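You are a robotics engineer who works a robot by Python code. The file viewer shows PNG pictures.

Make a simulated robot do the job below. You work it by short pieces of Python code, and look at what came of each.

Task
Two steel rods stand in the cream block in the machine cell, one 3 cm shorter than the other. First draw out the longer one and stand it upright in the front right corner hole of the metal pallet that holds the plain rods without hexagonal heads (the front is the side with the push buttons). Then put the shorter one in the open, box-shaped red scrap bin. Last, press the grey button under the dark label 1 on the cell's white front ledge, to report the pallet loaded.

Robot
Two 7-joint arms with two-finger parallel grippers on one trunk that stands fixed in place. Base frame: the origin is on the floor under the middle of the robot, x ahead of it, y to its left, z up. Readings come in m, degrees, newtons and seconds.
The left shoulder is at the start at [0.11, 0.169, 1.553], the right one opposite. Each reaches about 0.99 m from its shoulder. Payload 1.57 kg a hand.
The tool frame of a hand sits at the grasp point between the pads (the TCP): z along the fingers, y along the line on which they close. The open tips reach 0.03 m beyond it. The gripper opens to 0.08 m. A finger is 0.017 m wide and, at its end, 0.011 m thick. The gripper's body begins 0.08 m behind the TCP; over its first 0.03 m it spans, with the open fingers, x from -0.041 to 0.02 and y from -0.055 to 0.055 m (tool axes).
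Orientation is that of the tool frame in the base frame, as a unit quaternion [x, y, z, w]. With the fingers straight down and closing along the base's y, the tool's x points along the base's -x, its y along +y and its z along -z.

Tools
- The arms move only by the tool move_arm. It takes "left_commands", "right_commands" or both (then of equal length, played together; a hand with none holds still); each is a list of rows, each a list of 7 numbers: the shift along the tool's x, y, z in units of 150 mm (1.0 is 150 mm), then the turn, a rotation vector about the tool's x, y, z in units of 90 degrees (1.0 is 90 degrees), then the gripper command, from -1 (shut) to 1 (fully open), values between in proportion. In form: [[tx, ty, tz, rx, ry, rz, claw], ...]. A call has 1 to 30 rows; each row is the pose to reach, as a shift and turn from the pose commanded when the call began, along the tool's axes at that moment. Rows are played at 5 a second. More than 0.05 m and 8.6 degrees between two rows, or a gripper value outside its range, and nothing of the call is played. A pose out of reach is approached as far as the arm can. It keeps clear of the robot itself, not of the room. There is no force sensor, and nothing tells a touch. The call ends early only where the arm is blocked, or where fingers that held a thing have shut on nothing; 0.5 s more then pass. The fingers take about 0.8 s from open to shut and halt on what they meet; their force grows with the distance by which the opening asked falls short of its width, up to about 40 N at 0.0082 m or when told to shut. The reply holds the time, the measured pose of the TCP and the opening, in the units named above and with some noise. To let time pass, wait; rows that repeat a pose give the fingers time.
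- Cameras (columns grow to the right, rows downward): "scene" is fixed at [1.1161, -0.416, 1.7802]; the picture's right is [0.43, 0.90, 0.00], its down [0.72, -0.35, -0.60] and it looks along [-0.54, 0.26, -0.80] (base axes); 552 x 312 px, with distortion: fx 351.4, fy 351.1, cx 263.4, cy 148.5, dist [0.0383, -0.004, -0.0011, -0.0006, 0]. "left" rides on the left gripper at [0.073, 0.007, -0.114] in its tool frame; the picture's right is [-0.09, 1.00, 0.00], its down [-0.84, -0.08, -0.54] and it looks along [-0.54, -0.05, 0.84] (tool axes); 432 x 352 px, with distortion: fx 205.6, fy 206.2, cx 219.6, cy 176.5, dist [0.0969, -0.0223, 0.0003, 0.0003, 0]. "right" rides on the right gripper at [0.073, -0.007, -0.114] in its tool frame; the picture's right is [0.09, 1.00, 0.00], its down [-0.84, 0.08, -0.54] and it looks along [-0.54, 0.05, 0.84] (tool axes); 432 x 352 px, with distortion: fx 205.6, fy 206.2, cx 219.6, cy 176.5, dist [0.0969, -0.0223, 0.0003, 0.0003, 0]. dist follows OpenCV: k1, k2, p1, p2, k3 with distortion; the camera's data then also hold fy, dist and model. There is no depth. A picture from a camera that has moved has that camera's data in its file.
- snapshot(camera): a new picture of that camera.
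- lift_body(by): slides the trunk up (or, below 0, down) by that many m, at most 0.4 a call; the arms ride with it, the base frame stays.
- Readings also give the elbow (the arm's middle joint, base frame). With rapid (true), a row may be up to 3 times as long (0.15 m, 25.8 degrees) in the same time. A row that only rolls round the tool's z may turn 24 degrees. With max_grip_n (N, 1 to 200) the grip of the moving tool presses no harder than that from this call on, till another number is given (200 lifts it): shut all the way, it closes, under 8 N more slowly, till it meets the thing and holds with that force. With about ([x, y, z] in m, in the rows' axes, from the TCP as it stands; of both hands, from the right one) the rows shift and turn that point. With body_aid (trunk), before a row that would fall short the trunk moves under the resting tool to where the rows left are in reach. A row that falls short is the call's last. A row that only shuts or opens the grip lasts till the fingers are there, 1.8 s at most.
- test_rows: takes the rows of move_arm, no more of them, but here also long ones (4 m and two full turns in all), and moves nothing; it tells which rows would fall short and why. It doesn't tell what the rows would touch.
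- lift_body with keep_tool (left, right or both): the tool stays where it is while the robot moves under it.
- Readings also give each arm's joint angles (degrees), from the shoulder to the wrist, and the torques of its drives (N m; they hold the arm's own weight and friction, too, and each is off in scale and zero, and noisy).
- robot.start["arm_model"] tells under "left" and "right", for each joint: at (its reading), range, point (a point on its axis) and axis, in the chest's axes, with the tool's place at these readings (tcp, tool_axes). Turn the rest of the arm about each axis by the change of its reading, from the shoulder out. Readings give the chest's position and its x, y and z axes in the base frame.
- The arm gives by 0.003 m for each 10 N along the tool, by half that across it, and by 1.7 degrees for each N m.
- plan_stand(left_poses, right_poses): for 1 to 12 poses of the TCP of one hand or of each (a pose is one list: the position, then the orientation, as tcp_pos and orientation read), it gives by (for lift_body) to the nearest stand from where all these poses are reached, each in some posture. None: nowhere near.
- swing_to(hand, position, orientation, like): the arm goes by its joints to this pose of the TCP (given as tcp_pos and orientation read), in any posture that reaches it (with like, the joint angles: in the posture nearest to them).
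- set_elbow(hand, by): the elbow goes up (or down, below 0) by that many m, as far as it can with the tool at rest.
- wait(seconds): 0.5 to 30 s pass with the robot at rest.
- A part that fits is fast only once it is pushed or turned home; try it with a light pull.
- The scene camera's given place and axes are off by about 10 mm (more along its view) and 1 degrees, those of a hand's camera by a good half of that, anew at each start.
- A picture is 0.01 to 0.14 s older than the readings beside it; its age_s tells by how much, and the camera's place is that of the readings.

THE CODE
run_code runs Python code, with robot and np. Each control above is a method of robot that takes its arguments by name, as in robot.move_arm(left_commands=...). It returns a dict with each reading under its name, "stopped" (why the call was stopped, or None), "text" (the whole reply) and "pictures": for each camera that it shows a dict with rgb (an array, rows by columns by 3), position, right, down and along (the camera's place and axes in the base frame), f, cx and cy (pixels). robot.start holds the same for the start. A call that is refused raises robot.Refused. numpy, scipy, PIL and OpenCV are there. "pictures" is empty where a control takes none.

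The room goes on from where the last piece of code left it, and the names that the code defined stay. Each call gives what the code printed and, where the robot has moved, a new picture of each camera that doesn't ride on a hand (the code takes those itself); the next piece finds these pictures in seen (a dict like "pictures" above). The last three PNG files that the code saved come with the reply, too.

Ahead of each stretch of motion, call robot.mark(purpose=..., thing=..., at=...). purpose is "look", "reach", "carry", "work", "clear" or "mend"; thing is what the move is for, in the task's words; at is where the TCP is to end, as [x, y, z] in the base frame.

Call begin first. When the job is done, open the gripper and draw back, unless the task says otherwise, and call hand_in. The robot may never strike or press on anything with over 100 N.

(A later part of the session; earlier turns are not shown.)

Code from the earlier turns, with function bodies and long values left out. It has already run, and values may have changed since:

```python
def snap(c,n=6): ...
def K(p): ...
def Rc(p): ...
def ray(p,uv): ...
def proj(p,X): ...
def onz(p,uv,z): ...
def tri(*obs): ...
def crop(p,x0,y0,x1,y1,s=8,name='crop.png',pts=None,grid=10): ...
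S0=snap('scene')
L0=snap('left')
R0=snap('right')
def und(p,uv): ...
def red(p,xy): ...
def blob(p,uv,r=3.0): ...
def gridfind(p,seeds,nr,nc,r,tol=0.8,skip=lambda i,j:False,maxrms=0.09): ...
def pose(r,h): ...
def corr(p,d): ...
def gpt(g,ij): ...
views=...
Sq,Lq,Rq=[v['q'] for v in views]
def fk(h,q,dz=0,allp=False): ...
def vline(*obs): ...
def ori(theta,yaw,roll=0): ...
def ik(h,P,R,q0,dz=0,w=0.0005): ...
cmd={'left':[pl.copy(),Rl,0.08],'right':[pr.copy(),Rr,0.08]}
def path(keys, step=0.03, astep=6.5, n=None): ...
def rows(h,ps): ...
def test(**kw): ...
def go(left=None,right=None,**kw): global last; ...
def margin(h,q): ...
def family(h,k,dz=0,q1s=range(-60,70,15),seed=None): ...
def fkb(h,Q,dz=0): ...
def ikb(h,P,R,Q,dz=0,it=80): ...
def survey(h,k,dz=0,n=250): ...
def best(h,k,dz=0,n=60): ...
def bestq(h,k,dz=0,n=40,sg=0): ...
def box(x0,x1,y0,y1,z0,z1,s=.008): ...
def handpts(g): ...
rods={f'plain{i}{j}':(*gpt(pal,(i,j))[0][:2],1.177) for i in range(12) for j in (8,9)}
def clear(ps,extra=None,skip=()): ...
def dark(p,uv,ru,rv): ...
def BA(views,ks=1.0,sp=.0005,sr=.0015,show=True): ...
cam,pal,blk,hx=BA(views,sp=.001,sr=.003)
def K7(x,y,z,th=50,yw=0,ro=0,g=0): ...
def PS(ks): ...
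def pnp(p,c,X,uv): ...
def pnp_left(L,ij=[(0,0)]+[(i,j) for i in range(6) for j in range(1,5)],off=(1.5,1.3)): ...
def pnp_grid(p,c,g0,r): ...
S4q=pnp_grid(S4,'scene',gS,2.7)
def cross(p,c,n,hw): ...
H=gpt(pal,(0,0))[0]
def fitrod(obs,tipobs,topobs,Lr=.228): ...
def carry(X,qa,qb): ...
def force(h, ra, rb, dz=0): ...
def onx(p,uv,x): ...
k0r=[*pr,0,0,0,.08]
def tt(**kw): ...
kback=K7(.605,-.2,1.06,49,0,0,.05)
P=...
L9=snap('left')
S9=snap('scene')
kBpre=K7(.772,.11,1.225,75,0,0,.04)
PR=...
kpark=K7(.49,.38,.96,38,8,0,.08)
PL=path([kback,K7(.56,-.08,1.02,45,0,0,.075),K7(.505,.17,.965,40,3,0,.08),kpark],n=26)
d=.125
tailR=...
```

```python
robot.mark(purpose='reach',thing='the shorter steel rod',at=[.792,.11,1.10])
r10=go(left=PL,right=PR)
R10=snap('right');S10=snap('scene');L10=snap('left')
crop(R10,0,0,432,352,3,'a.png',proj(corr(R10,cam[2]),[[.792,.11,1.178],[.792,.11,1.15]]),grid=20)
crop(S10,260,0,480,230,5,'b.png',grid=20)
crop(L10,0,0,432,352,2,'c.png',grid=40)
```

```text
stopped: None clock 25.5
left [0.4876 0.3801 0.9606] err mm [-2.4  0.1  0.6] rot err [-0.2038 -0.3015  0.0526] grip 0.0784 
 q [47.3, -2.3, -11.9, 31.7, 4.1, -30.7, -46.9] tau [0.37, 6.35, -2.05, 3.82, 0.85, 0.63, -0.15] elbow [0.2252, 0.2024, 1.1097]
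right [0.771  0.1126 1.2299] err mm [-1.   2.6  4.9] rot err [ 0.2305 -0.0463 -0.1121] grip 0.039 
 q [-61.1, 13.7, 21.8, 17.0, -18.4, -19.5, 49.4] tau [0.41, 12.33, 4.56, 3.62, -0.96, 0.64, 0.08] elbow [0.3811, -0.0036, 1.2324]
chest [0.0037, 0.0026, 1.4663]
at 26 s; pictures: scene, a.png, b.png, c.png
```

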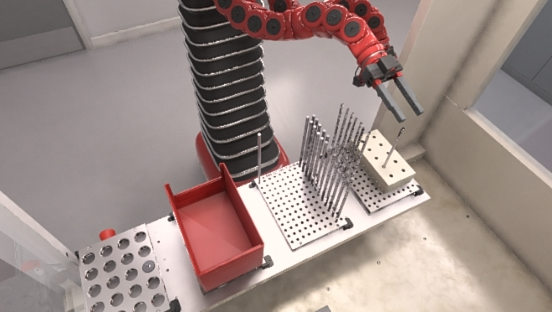

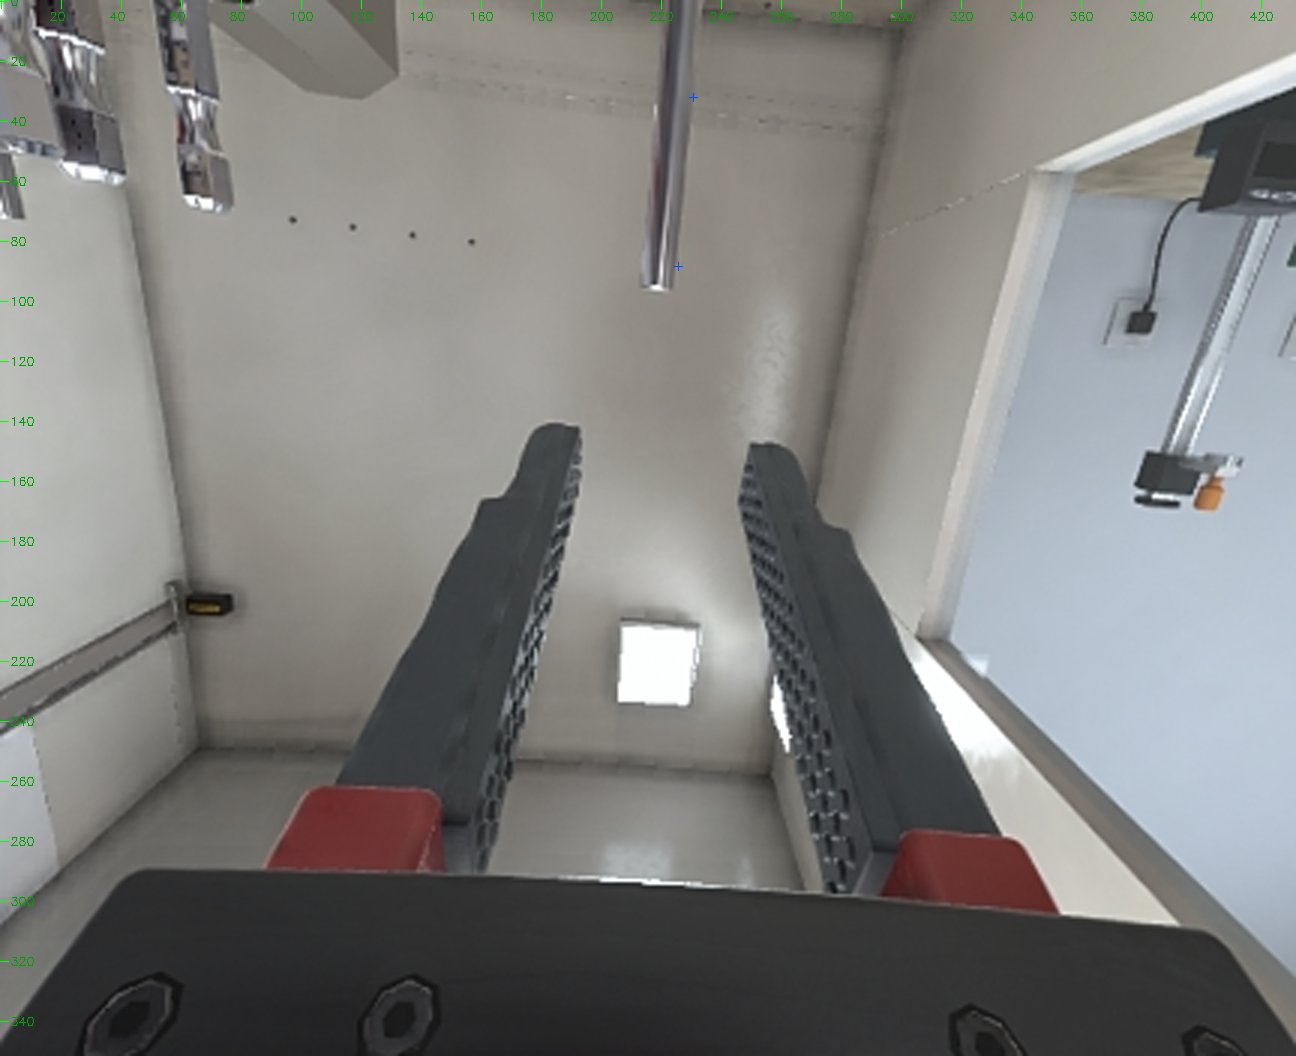

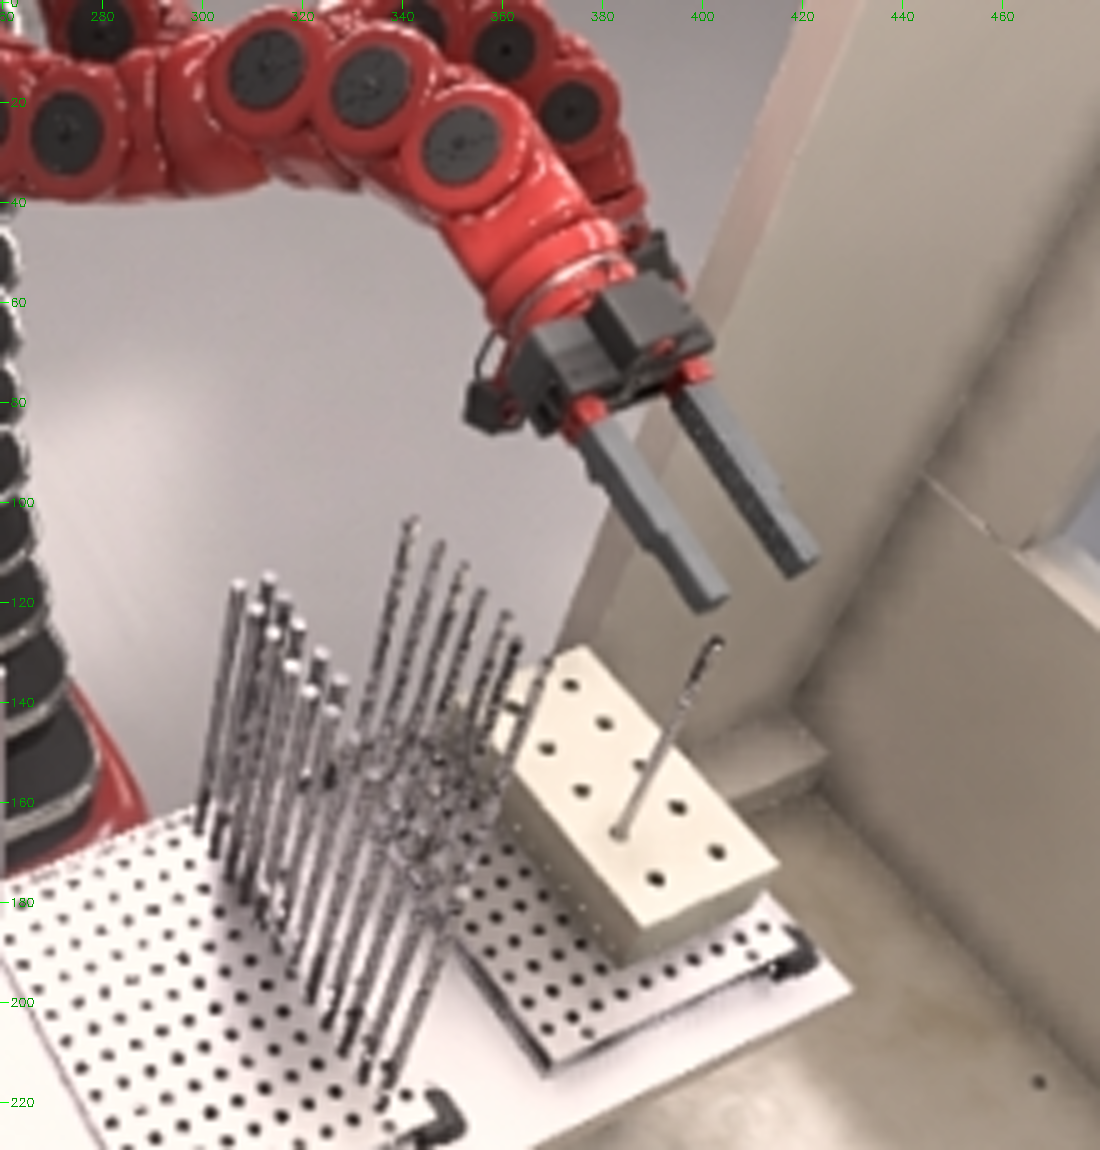

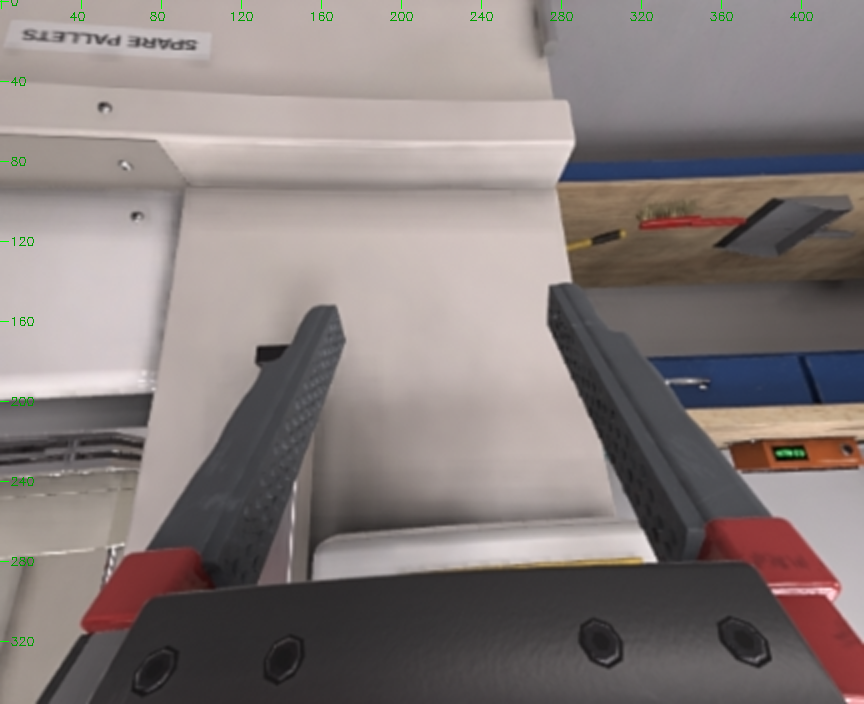

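```python
Sq,Lq,Rq=[v['q'] for v in views[:3]]
print(tri((Sq,(402.7,128)),(corr(R10,cam[2]),(218.3,95.5))))
print([onz(Lq,u,1.177)[:2] for u in [(258.8,100.5),(260,119),(262,133),(260,149),(262,160.5),(261,181.5)]])
r11=robot.lift_body(by=-.125)
print(r11['text'])
for h in cmd: cmd[h][0]=cmd[h][0]+[0,0,-.125]
R11=snap('right');S11=snap('scene')
crop(R11,120,0,320,300,4,'a.png',grid=20)
crop(S11,300,40,440,200,7,'b.png',grid=20)
```

```text
(array([0.7961, 0.1055, 1.1818]), [0.0005, 0.0005])
[array([0.6654, 0.0273]), array([0.6845, 0.029 ]), array([0.7006, 0.0315]), array([0.7201, 0.0296]), array([0.7359, 0.0322]), array([0.7671, 0.0314])]
clock: 27.4
left_tcp_pos: [0.487, 0.3795, 0.8373]
left_orientation: [-0.066, 0.943, 0.02, 0.327]
left_grip_width: 0.0784
left_joint angles: [47.2, -2.3, -12.5, 31.9, 3.1, -30.8, -47.7]
left_joint torques: [0.39, 6.76, -2.52, 3.81, 1.04, 0.73, -0.18]
left_elbow: [0.2256, 0.1997, 0.9853]
right_tcp_pos: [0.7706, 0.1128, 1.1035]
right_orientation: [0.002, 0.793, 0.001, 0.609]
right_grip_width: 0.039
right_joint angles: [-63.5, 13.6, 23.5, 16.5, -16.6, -19.2, 50.3]
right_joint torques: [0.6, 11.7, 5.19, 3.47, -1.05, 0.53, 0.13]
right_elbow: [0.3804, -0.0033, 1.1074]
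trunk travel left (down, up): [-0.742, 0.148]
chest position: [0.0031, 0.0014, 1.3421]
chest axes: [[1.0, 0.0, -0.0026], [0.0, 1.0, -0.0009], [0.0026, 0.0009, 1.0]]
at 27 s; pictures: scene, a.png, b.png
```

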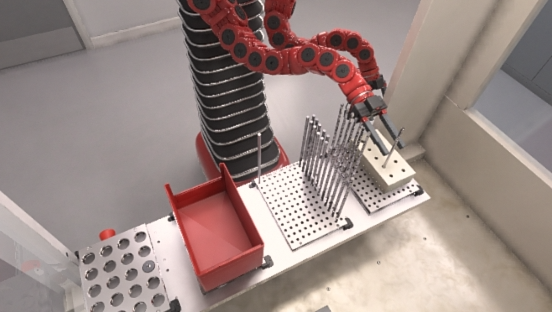

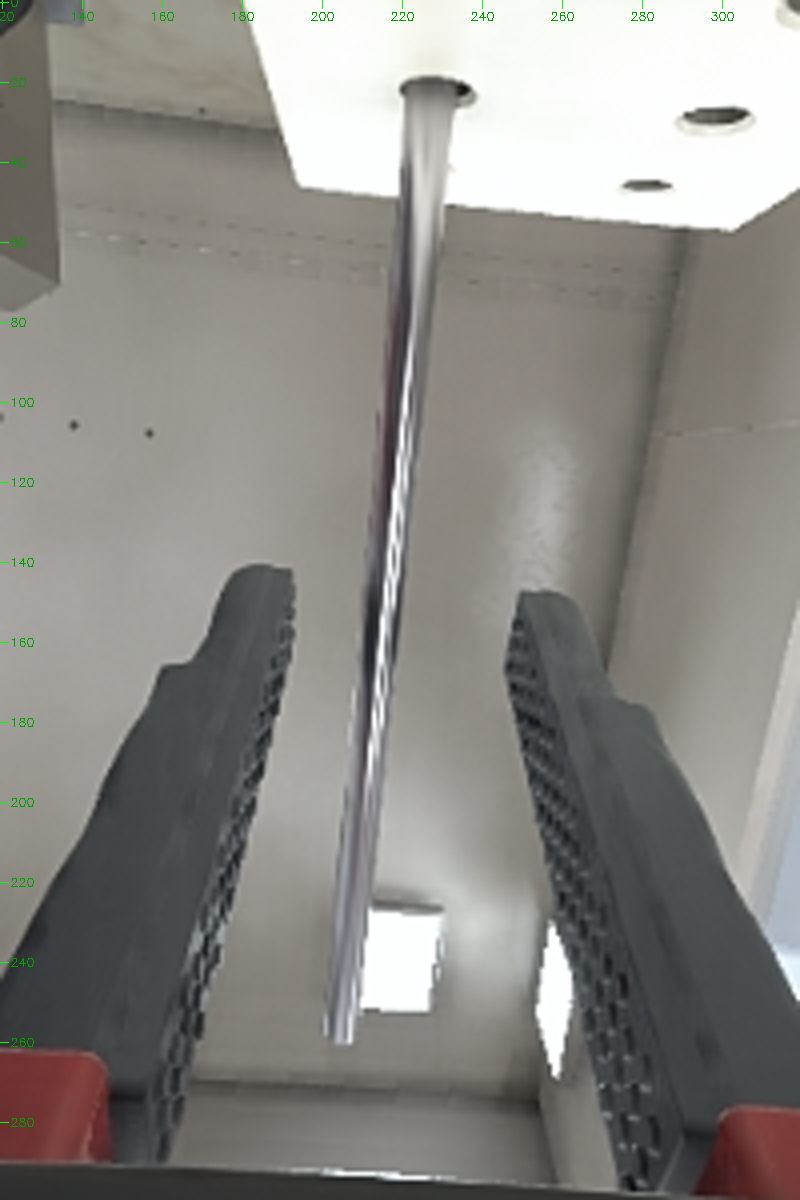

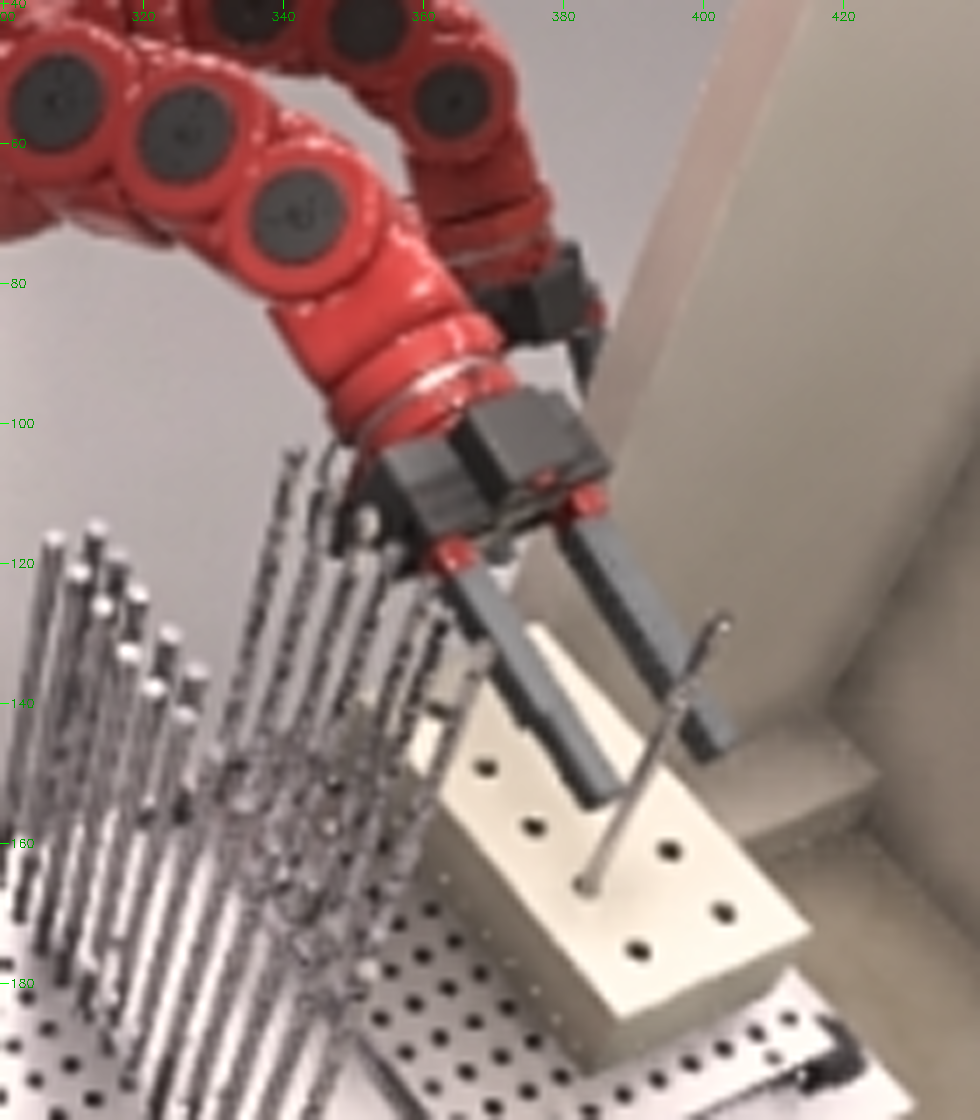

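```python
kB=K7(.783,.107,1.10,75,0,0,0)
r12=go(right=PS([K7(.777,.1085,1.10,75,g=.032),K7(.783,.107,1.10,75,g=.024),kB]),max_grip_n=35)
R12=snap('right');S12=snap('scene')
crop(R12,120,0,320,300,3,'a.png',grid=20)
Rg=ori(75,0)
rodB=Rg.inv().apply(np.array([.011,0,0])+np.outer(np.linspace(-.123,.075,20),[.02,0,1]))
up=PS([K7(.783,.107,z,75) for z in (1.106,1.118,1.134,1.155)])
kbin=K7(.76,-.365,1.10,20,-16)
P=up+path([K7(.783,.107,1.155,75),K7(.783,.107,1.27,75),K7(.785,.075,1.335,74),K7(.79,-.08,1.338,64,-3),K7(.795,-.22,1.31,50,-9),K7(.785,-.335,1.22,33,-15),kbin],step=.035,astep=6)
print(len(P),tt(right=P+PS([K7(.76,-.365,1.055,18,-16)])));clear(P,extra=rodB,skip=('B',))
for p,R,g in P[-8:]+PS([K7(.76,-.365,1.055,18,-16)]): print(p+R.apply(rodB[[0,-1]]).round(3).reshape(2,3))
for th in (16,14,12): print(th,tt(right=P[::2]+PS([K7(.765,-.365,1.05,th,-16)])))
```

```text
stopped: None clock 29.0
right [0.7798 0.1088 1.1047] err mm [-3.2  1.8  4.7] rot err [-0.1819 -0.2071 -0.1396] grip 0.0063 
 q [-63.6, 14.3, 23.5, 15.4, -17.5, -18.2, 49.7] tau [0.06, 12.77, 5.3, 4.43, -1.1, 0.87, 0.11] elbow [0.3865, -0.0001, 1.1139]
chest [0.0035, 0.0012, 1.3428]
28 every row is in reach
[0.783 0.107 1.106]  fing 58 hex3; body 18 hex2; cam 45 hex0; rod 78 hex6;
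[0.783 0.107 1.118]  fing 58 hex3; body 18 hex2; cam 45 hex0; rod 78 hex6;
[0.783 0.107 1.134]  fing 58 hex3; body 18 hex2; cam 45 hex0; rod 78 hex6;
[0.783 0.107 1.155]  fing 58 hex3; body 18 hex2; cam 45 hex0; rod 78 hex6;
[0.783 0.107 1.168]  fing 58 hex3; body 18 hex2; cam 45 hex0; rod 78 hex6;
[0.783 0.107 1.194]  fing 59 hex6; body 25 hex2; cam 45 hex0; rod 78 hex6;
[0.783 0.107 1.228]  fing 72 hex6; body 43 hex0; cam 45 hex0; rod 78 hex6;
[0.783 0.107 1.261]  fing 95 hex6; body 56 post2; cam 49 hex0; rod 78 hex6;
[0.783 0.102 1.298]  fing 111 post2; body 62 post2; cam 67 hex0; rod 72 hex6;
[0.785 0.083 1.331]  fing 128 post2; body 80 post2; cam 90 hex0; rod 63 hex6;
[0.786 0.061 1.336]  fing 146 hex6; body 102 post2; cam 94 hex0; rod 49 hex6;
[0.787 0.029 1.337]  fing 145 hex6; body 132 post2; cam 98 hex0; rod 37 hex6;
[ 0.788 -0.008  1.338]  fing 145 plain89; body 154 hex0; cam 104 hex0; rod 51 hex6;
[ 0.789 -0.046  1.338]  fing 138 plain89; body 160 plain08; cam 111 plain09; rod 38 plain69;
[ 0.79  -0.082  1.338]  fing 137 plain88; body 166 plain08; cam 117 plain09; rod 36 plain68;
[ 0.791 -0.117  1.336]  fing 138 plain98; body 170 plain19; cam 121 plain08; rod 52 plain68;
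[ 0.793 -0.151  1.329]  fing 143 plain98; body 168 A; cam 125 A; rod 78 plain68;
[ 0.794 -0.185  1.321]  fing 154 plain98; body 166 A; cam 121 A; rod 94 A;
[ 0.795 -0.216  1.311]  fing 169 plain98; body 164 A; cam 119 A; rod 83 A;
[ 0.794 -0.247  1.298]  fing 166 A; body 159 A; cam 115 A; rod 82 A;
[ 0.793 -0.279  1.279]  fing 160 A; body 150 A; cam 107 A; rod 90 A;
[ 0.79  -0.307  1.256]  fing 158 A; body 138 A; cam 101 A; rod 103 A;
[ 0.786 -0.329  1.23 ]  fing 157 A; body 129 A; cam 98 A; rod 115 A;
[ 0.782 -0.342  1.204]  fing 154 A; body 119 A; cam 94 A; rod 121 A;
[ 0.777 -0.353  1.174]  fing 151 A; body 108 A; cam 92 A; rod 127 A;
[ 0.769 -0.361  1.14 ]  fing 148 A; body 99 A; cam 94 A; rod 131 A;
[ 0.763 -0.365  1.113]  fing 147 A; body 95 A; cam 96 A; rod 133 A;
[ 0.76  -0.365  1.1  ]  fing 147 A; body 93 A; cam 97 A; rod 133 A;
[[ 0.7355 -0.267   1.1711]
 [ 0.8425 -0.29    1.3361]]
[[ 0.7257 -0.2915  1.1518]
 [ 0.8427 -0.3205  1.3088]]
[[ 0.7154 -0.3101  1.1314]
 [ 0.8424 -0.3441  1.2794]]
[[ 0.7055 -0.3212  1.1099]
 [ 0.8415 -0.3582  1.2489]]
[[ 0.6947 -0.3303  1.0848]
 [ 0.8387 -0.3703  1.2148]]
[[ 0.6823 -0.3364  1.0562]
 [ 0.8333 -0.3794  1.1772]]
[[ 0.6721 -0.3386  1.0341]
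 [ 0.8281 -0.3836  1.1471]]
[[ 0.668 -0.339  1.022]
 [ 0.826 -0.384  1.133]]
[[ 0.665 -0.338  0.981]
 [ 0.827 -0.384  1.085]]
16 every row is in reach
14 every row is in reach
12 right hand would fall short: row 15 (row 15: the arm can't take that pose from this posture; short by 0.011 m and 2.0 degrees; no clear posture reaches the last pose from here; it does with the tool turned by [7.0, -13.0, 2.0] degrees about the base axes; with body_aid the robot looks for a place from which the rows are in reach)
at 29 s; pictures: scene, a.png
```

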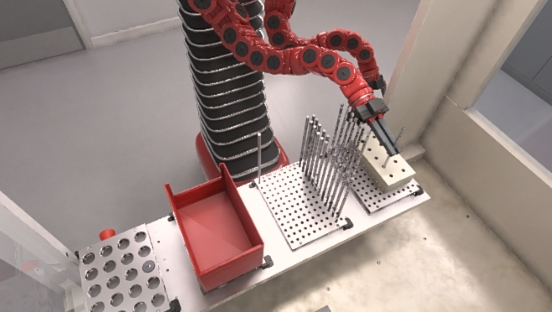

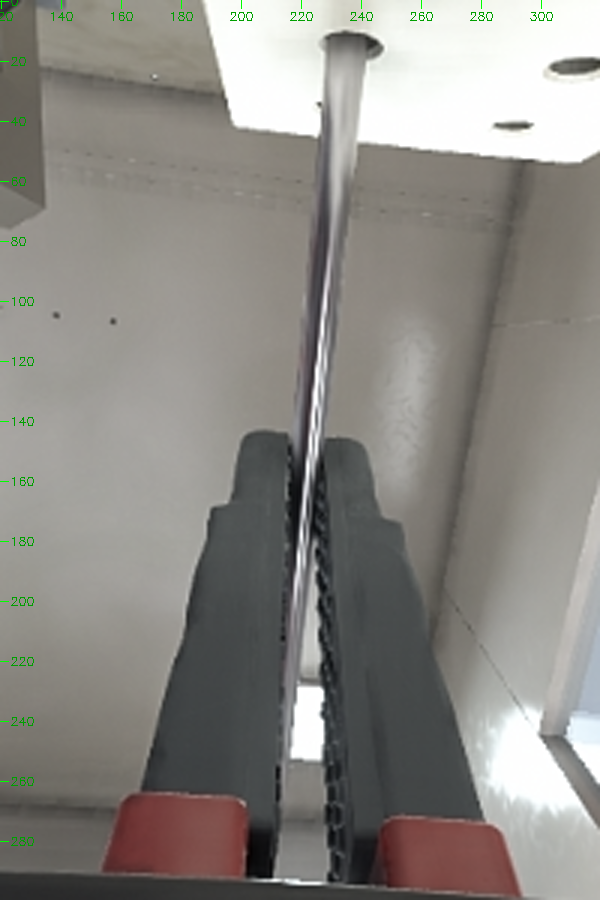

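```python
kbin=K7(.769,-.363,1.105,21,-20)
P=up+path([K7(.783,.107,1.155,75),K7(.783,.107,1.27,75),K7(.785,.075,1.335,74),K7(.79,-.08,1.338,64,-4),K7(.795,-.22,1.31,50,-11),K7(.787,-.338,1.22,33,-18),kbin],step=.035,astep=6)
t=tt(right=P+PS([K7(.765,-.363,1.05,16,-20)]));print(len(P),t)
if t.startswith('every'):
    robot.mark(purpose='carry',thing='the shorter steel rod',at=[.764,-.363,1.055])
    r13=go(right=P)
    R13=snap('right');S13=snap('scene')
    p,R=pose(r13,'right');E=p+R.apply(rodB[[0,-1]]);print(E)
    crop(R13,0,0,432,352,2,'a.png',proj(corr(R13,cam[2]),E),grid=40)
    crop(S13,130,110,300,305,6,'b.png',proj(Sq,E),grid=20)
```

```text
28 every row is in reach
stopped: None clock 35.8
right [ 0.7656 -0.3588  1.1085] err mm [-3.4  4.2  3.5] rot err [ 0.1558 -0.0952  0.1118] grip 0.0059 
 q [-13.2, 31.2, 19.6, 4.8, 0.4, -30.2, -6.2] tau [0.02, 15.06, -0.78, 4.43, 0.14, 0.61, 0.13] elbow [0.5039, -0.2431, 1.3138]
chest [0.004, 0.0001, 1.3431]
[[ 0.6769 -0.3264  1.0292]
 [ 0.8295 -0.382   1.1425]]
at 36 s; pictures: scene, a.png, b.png
```

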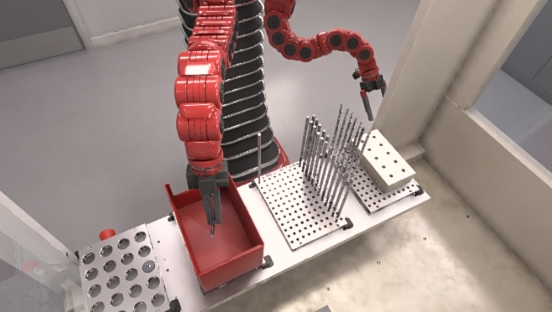

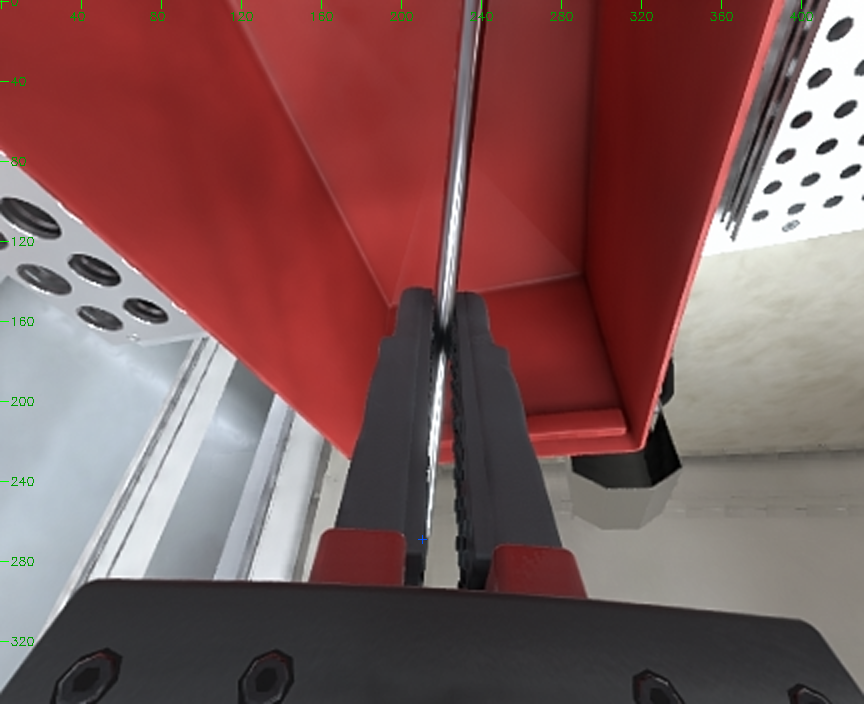

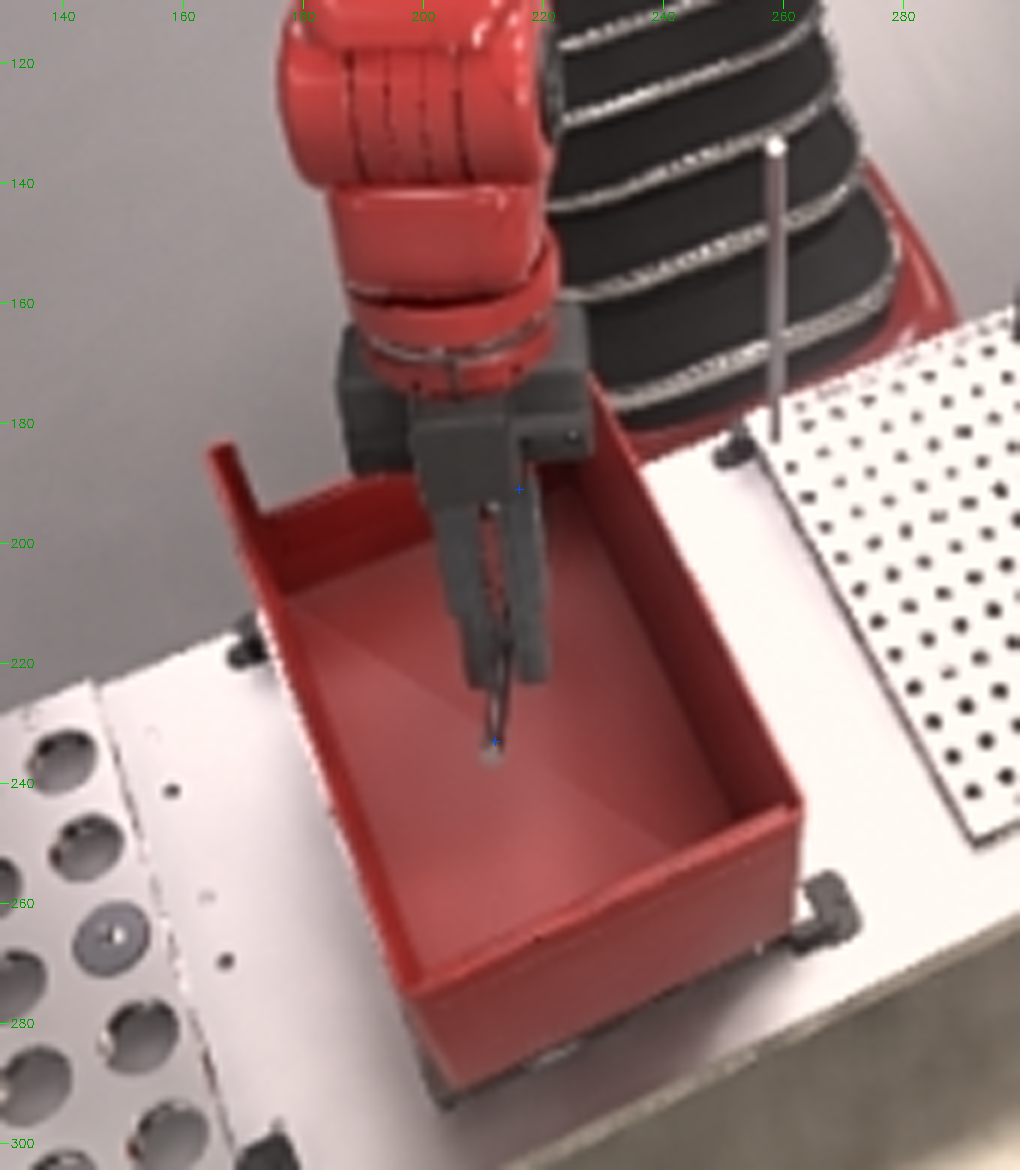

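```python
fl=tri((Rq,(281.5,235.3)),(corr(R13,cam[2]),(290.3,136)));print(fl,tri((Lq,(54,186)),(corr(R13,cam[2]),(195.5,153))))
kb2=K7(.767,-.366,1.049,16,-20)
P=path([kbin,kb2],n=5);P+=[(P[-1][0],P[-1][1],.03)]
t=tt(right=P);print(t)
if t.startswith('every') and abs(fl[0][2]-.975)<.01:
    r14=go(right=P)
    R14=snap('right');S14=snap('scene')
    crop(R14,0,0,432,352,2,'a.png',grid=40)
    crop(S14,130,110,300,305,6,'b.png',grid=20)
```

```text
(array([ 0.8732, -0.2959,  0.9729]), [0.0002, 0.0002]) (array([ 0.8695, -0.4261,  0.9799]), [0.0013, 0.0013])
every row is in reach
stopped: None clock 37.5
right [ 0.7653 -0.3643  1.052 ] err mm [-1.7  1.7  3. ] rot err [0.1514 0.0917 0.0063] grip 0.0303 
 q [-1.2, 32.3, 11.8, 0.1, -1.9, -26.9, -2.5] tau [0.1, 15.73, -0.85, 3.44, 0.09, 0.3, 0.06] elbow [0.5153, -0.2651, 1.3115]
chest [0.0039, 0.0001, 1.3431]
at 38 s; pictures: scene, a.png, b.png
```

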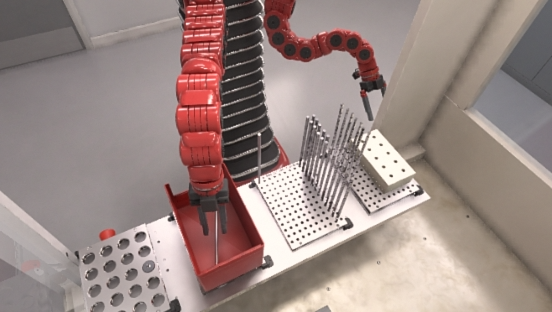

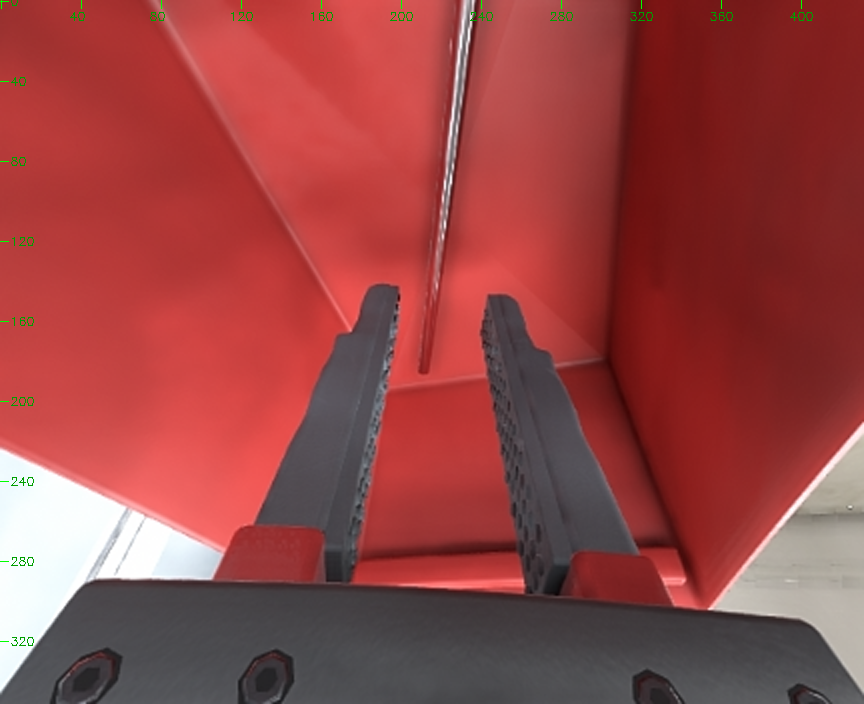

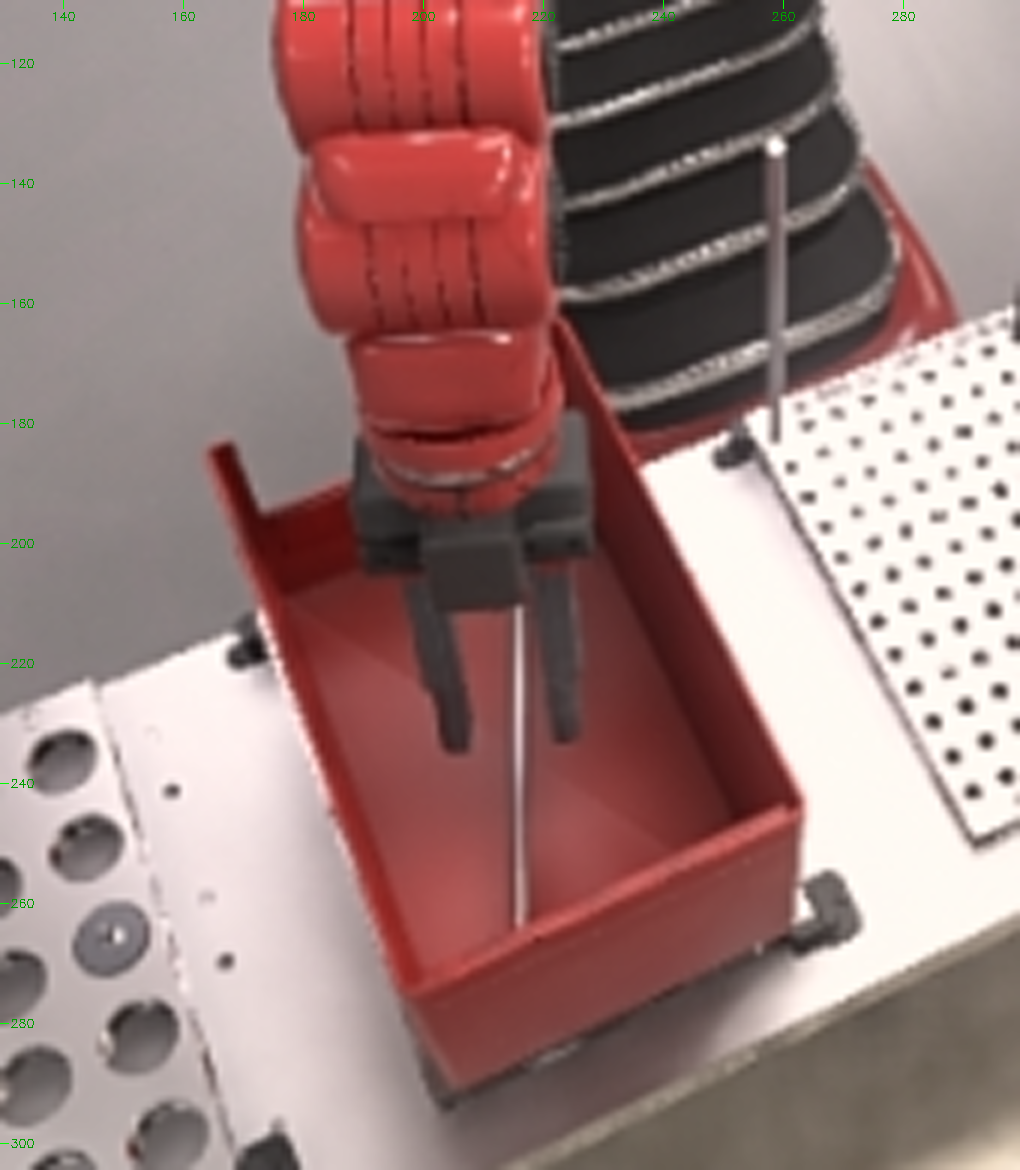

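```python
for z in (.86,.87,.88): print(z,'button',onz(Rq,(218,131.5),z),'other',onz(Rq,(197,129.5),z),'estop base',onz(Rq,(170,130.5),z),'top',onz(Rq,(169.3,110.5),z))
print('screws',tri((Rq,(372.5,139)),(Rq,(372.5,139.001)),(Lq,(89,45))) if 0 else '', 'ledge top edge',onx(Rq,(218,143),.63))
kb3=K7(*kb2[:6],.03)
for th,yw in ((55,-10),(60,-20),(65,-15),(50,-20)):
    kp=K7(.535,-.505,.905,th,yw,0,0)
    PB=path([kb3,K7(.765,-.37,1.135,24,-20,0,.02),K7(.745,-.43,1.155,30,-20,0,.01),K7(.69,-.50,1.135,36,-20,0,0),K7(.585,-.51,1.03,45,-18),kp],step=.033,astep=6)
    print(th,yw,len(PB),tt(right=PB+PS([K7(.60,-.505,.89,th,yw),K7(.53,-.505,.90,th,yw)])))
```

```text
0.86 button [ 0.623  -0.5023  0.86  ] other [ 0.623  -0.5582  0.86  ] estop base [ 0.633  -0.6288  0.86  ] top [ 0.5816 -0.6285  0.86  ]
0.87 button [ 0.6194 -0.5027  0.87  ] other [ 0.6194 -0.5574  0.87  ] estop base [ 0.6293 -0.6268  0.87  ] top [ 0.5788 -0.6264  0.87  ]
0.88 button [ 0.6158 -0.503   0.88  ] other [ 0.6158 -0.5567  0.88  ] estop base [ 0.6255 -0.6247  0.88  ] top [ 0.5759 -0.6244  0.88  ]
screws  ledge top edge [ 0.63   -0.5016  0.9203]
55 -10 18 every row is in reach
60 -20 18 every row is in reach
65 -15 18 every row is in reach
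50 -20 18 every row is in reach
at 38 s; pictures: scene
```

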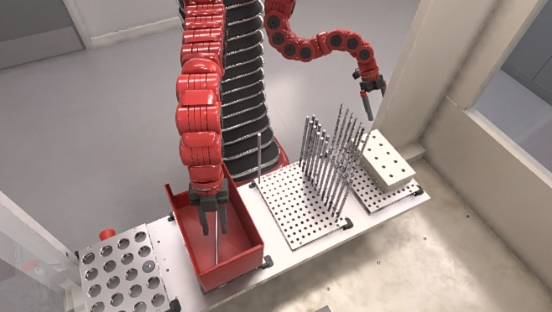

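```python
kp=K7(.548,-.487,.955,55,-15,0,0)
PB=path([kb3,K7(.765,-.37,1.135,24,-20,0,.02),K7(.745,-.43,1.157,30,-20,0,.012),K7(.685,-.495,1.135,37,-19,0,0),K7(.59,-.495,1.045,48,-17),kp],step=.033,astep=6)
t=tt(right=PB+PS([K7(.56,-.49,.89,58,-15),K7(.60,-.495,.885,58,-15),K7(.53,-.49,.90,55,-15)]));print(t)
if t.startswith('every'):
    robot.mark(purpose='reach',thing='the grey button under the dark label 1',at=[.575,-.495,.885])
    r15=go(right=PB)
    R15=snap('right');S15=snap('scene')
    crop(R15,0,0,432,352,2,'a.png',grid=40)
    crop(R15,90,40,300,180,6,'b.png',proj(corr(R15,cam[2]),[[.618,-.503,.874]]))
```

```text
every row is in reach
stopped: None clock 41.5
right [ 0.5442 -0.4856  0.958 ] err mm [-3.8  1.4  3. ] rot err [-0.0341  0.2197 -0.0654] grip 0.0004 
 q [34.9, 2.7, 27.7, 28.4, 59.8, -18.6, 0.9] tau [0.7, 9.47, 2.25, 2.14, 0.09, 0.8, 0.1] elbow [0.1641, -0.3844, 1.0567]
chest [0.0017, -0.0007, 1.3429]
at 42 s; pictures: scene, a.png, b.png
```

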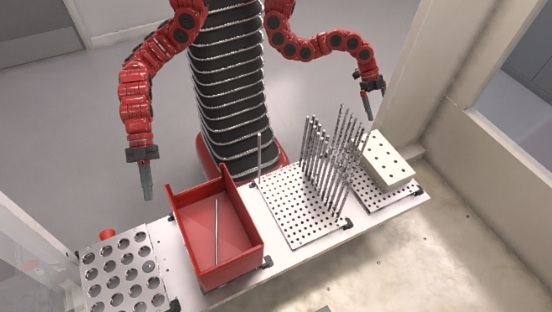

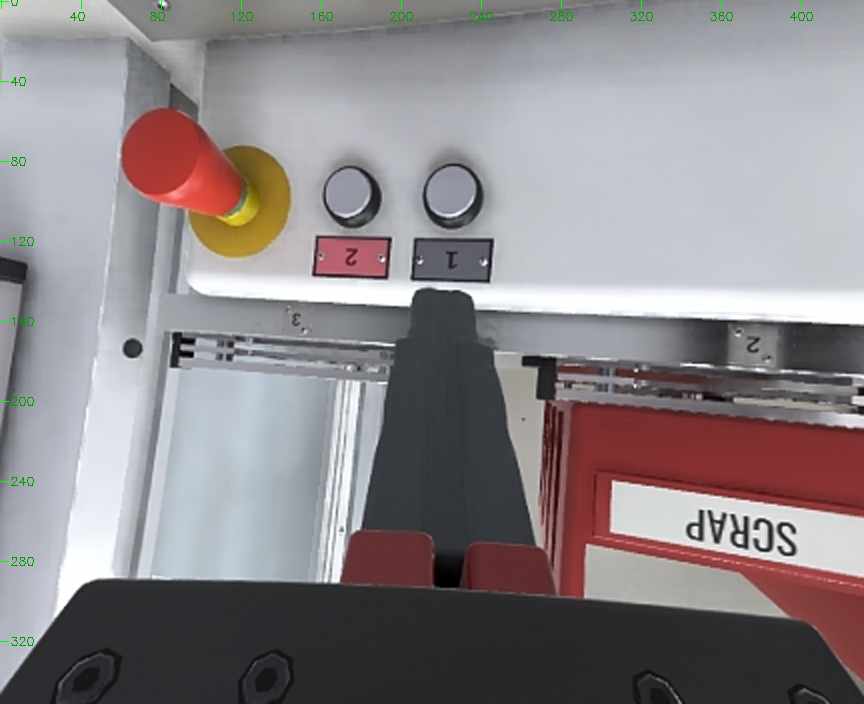

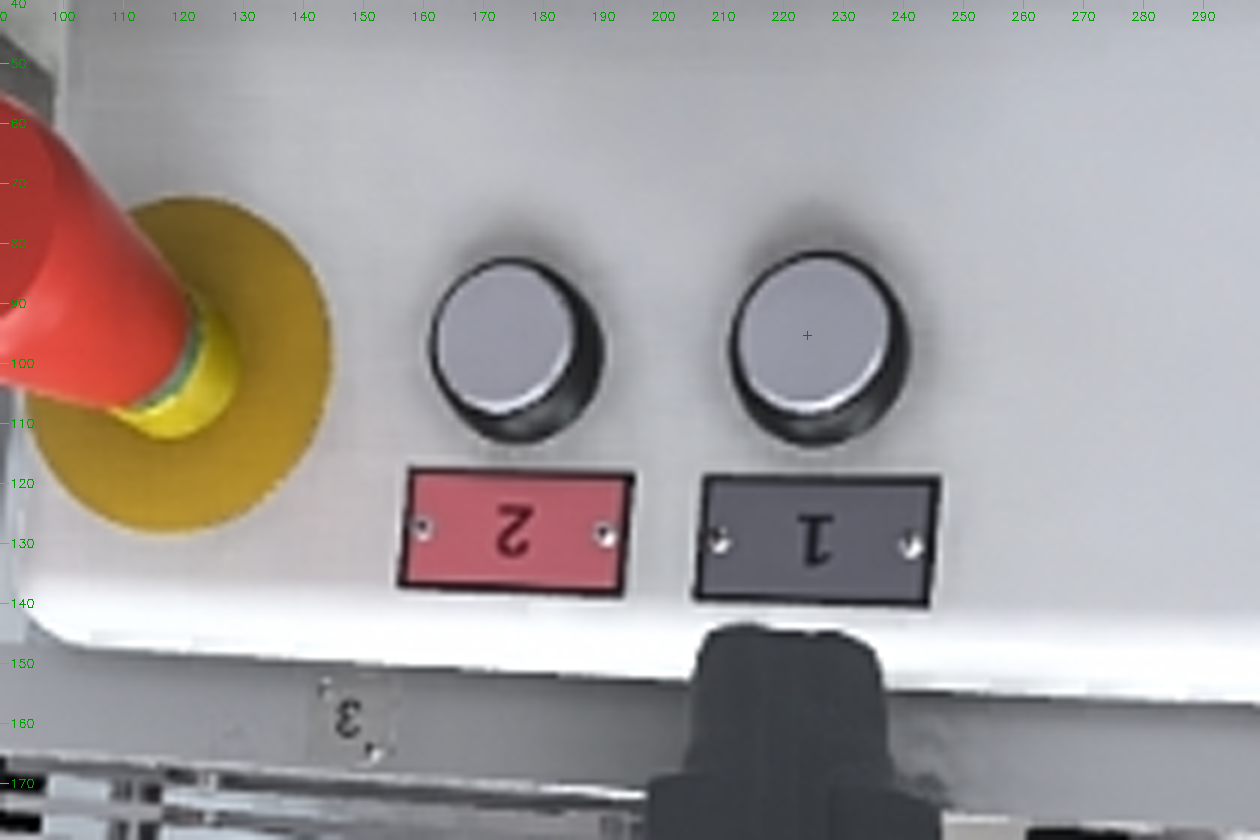

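```python
views2=views+[dict(c='right',p=R11,known=[(gpt(blk,k)[0],u) for k,u in (((3,0),(229,22.3)),((3,1),(298.5,28.5)),((4,1),(281,45.8)))]*3),
 dict(c='right',p=R13,known=[(np.array([.8778,-.2917,1.0935]),(322,224.5))])]
cam2,pal2,blk2,hx2=BA(views2,sp=.001,sr=.003,show=False)
for c,Ra in ((cam[2],Rq),(cam2[2],views2[2]['q'])):
    Q=corr(R15,c)
    print('cap',tri((Ra,(218,131.5)),(Q,(225,95.3))),'label',tri((Ra,(218.5,139)),(Q,(225.5,129.7))),'estop',tri((Sq,(107,231.5)),(Q,(81,76))))
Bt=tri((views2[2]['q'],(218,131.5)),(corr(R15,cam2[2]),(225,95.3)))[0]
Rp=ori(58,-22);lead=Rp.apply([-.007,.008,.0295]);off=np.array([-.003,.0015,.003])
Tc=Bt+[0,.003,.002]-lead-off;print('contact cmd',Tc)
kn=K7(*(Tc-[.012,0,0]),58,-22)
PN=path([kp,K7(*(Tc+[-.028,0,.008]),57.5,-21),kn],step=.02)
print(tt(right=PN+PS([K7(*(Tc+[.01,0,0]),58,-22)])))
```

```text
cam [[ 0.0009 -0.0005 -0.0269  0.0048  0.0101 -0.0001]
 [-0.0012 -0.0048  0.0017 -0.0118 -0.0006  0.0054]
 [-0.003  -0.0022  0.0118  0.0116  0.0019 -0.0007]] 
pal [ 0.6676 -0.2031  0.9696 -0.002   0.0172  0.016 ] [0.0006 0.0005 0.001  0.0019 0.     0.    ] 
blk [ 0.6966  0.1099  1.0158 -0.001   0.0321  0.0401] [0.0008 0.0007 0.001  0.0023 0.0001 0.0002] 
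hex [ 0.668   0.03    0.9693 -0.001   0.0172  0.016 ]
cap (array([ 0.6181, -0.5025,  0.8738]), [0.0003, 0.0003]) label (array([ 0.6258, -0.5006,  0.905 ]), [0.0001, 0.0001]) estop (array([ 0.5777, -0.6238,  0.8766]), [0.0013, 0.0013])
cap (array([ 0.6181, -0.5033,  0.8725]), [0.0, 0.0]) label (array([ 0.6257, -0.5014,  0.9041]), [0.0002, 0.0002]) estop (array([ 0.5764, -0.6247,  0.8752]), [0.0007, 0.0007])
contact cmd [ 0.5915 -0.4984  0.8812]
every row is in reach
at 42 s; pictures: scene
```

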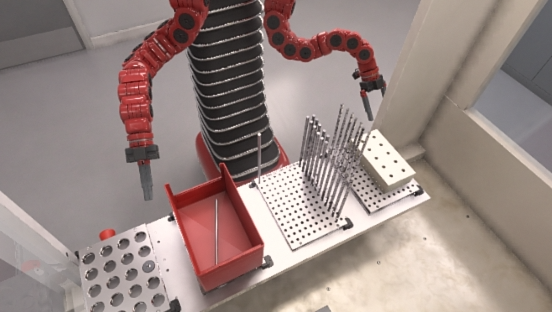

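```python
r16=go(right=PN)
R16=snap('right')
p,R=pose(r16,'right');Q=corr(R16,cam2[2]);ld=p+R.apply([-.007,.008,.0295]);print('lead',ld,'cap',Bt)
circ=[Bt+[0,.0125*np.cos(a),.0125*np.sin(a)] for a in np.arange(0,6.28,.4)]
crop(R16,120,100,290,220,7,'b.png',proj(Q,circ+[ld]))
```

```text
stopped: None clock 43.3
right [ 0.5784 -0.4952  0.8835] err mm [-1.0687  3.2112  2.3201] rot err [-0.0254 -0.0817  0.3861] grip 0.0004 
 q [20.9, 1.8, 22.4, 23.2, 41.1, -13.2, 4.5] tau [-0.17, 8.65, 3.39, 3.54, -0.07, 0.76, 0.12] elbow [0.1978, -0.352, 1.0111]
chest [0.002, -0.0006, 1.3429]
lead [ 0.6081 -0.4983  0.8738] cap [ 0.6181 -0.5033  0.8725]
at 43 s; pictures: scene, b.png
```

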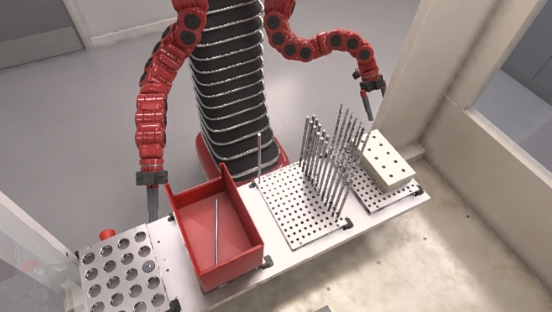

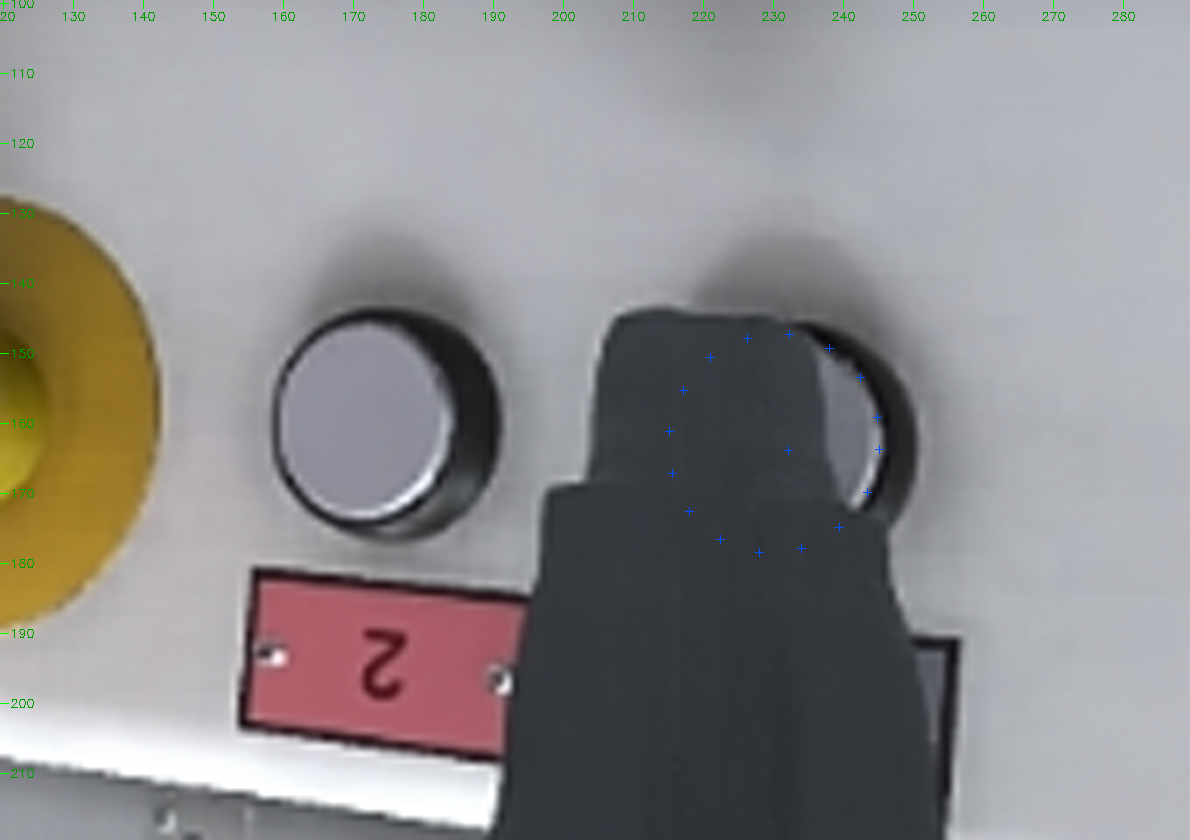

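```python
T0=np.array(kn[:3])+[0,0,.001]
robot.mark(purpose='work',thing='the grey button under the dark label 1',at=list(map(float,T0+[.015,0,0])))
r17=go(right=PS([K7(*(T0+[d,0,0]),58,-22) for d in (.005,.009,.012,.015,.017)]))
def wrench(h,ra,rb,dz=-.125):
    p,Rt,pts,axs=fkb(h,np.array([rb[h+'_joint angles']]),dz);J=np.cross(axs[0],p[0]+lead-pts[0])
    dt=np.array(rb[h+'_joint torques'])-np.array(ra[h+'_joint torques'])
    return np.linalg.lstsq(J,dt,rcond=None)[0]
print('force',wrench('right',r16,r17))
R17=snap('right')
p,R=pose(r17,'right');Q=corr(R17,cam2[2]);ld=p+R.apply([-.007,.008,.0295]);print('lead',ld,'cap',Bt)
crop(R17,120,100,290,220,7,'b.png',proj(Q,circ+[ld]))
```

```text
stopped: None clock 44.7
right [ 0.5928 -0.4959  0.8857] err mm [-3.6687  2.5112  3.5201] rot err [-0.0254 -0.0817  0.3861] grip 0.0004 
 q [18.9, 2.7, 21.6, 22.4, 39.6, -13.3, 4.1] tau [-1.2, 12.06, 2.98, 4.3, 0.11, 1.33, 0.05] elbow [0.2124, -0.3544, 1.0127]
chest [0.0021, -0.0, 1.3429]
force [ 7.7448 -3.2537 -1.2354]
lead [ 0.6225 -0.499   0.876 ] cap [ 0.6181 -0.5033  0.8725]
at 45 s; pictures: scene, b.png
```

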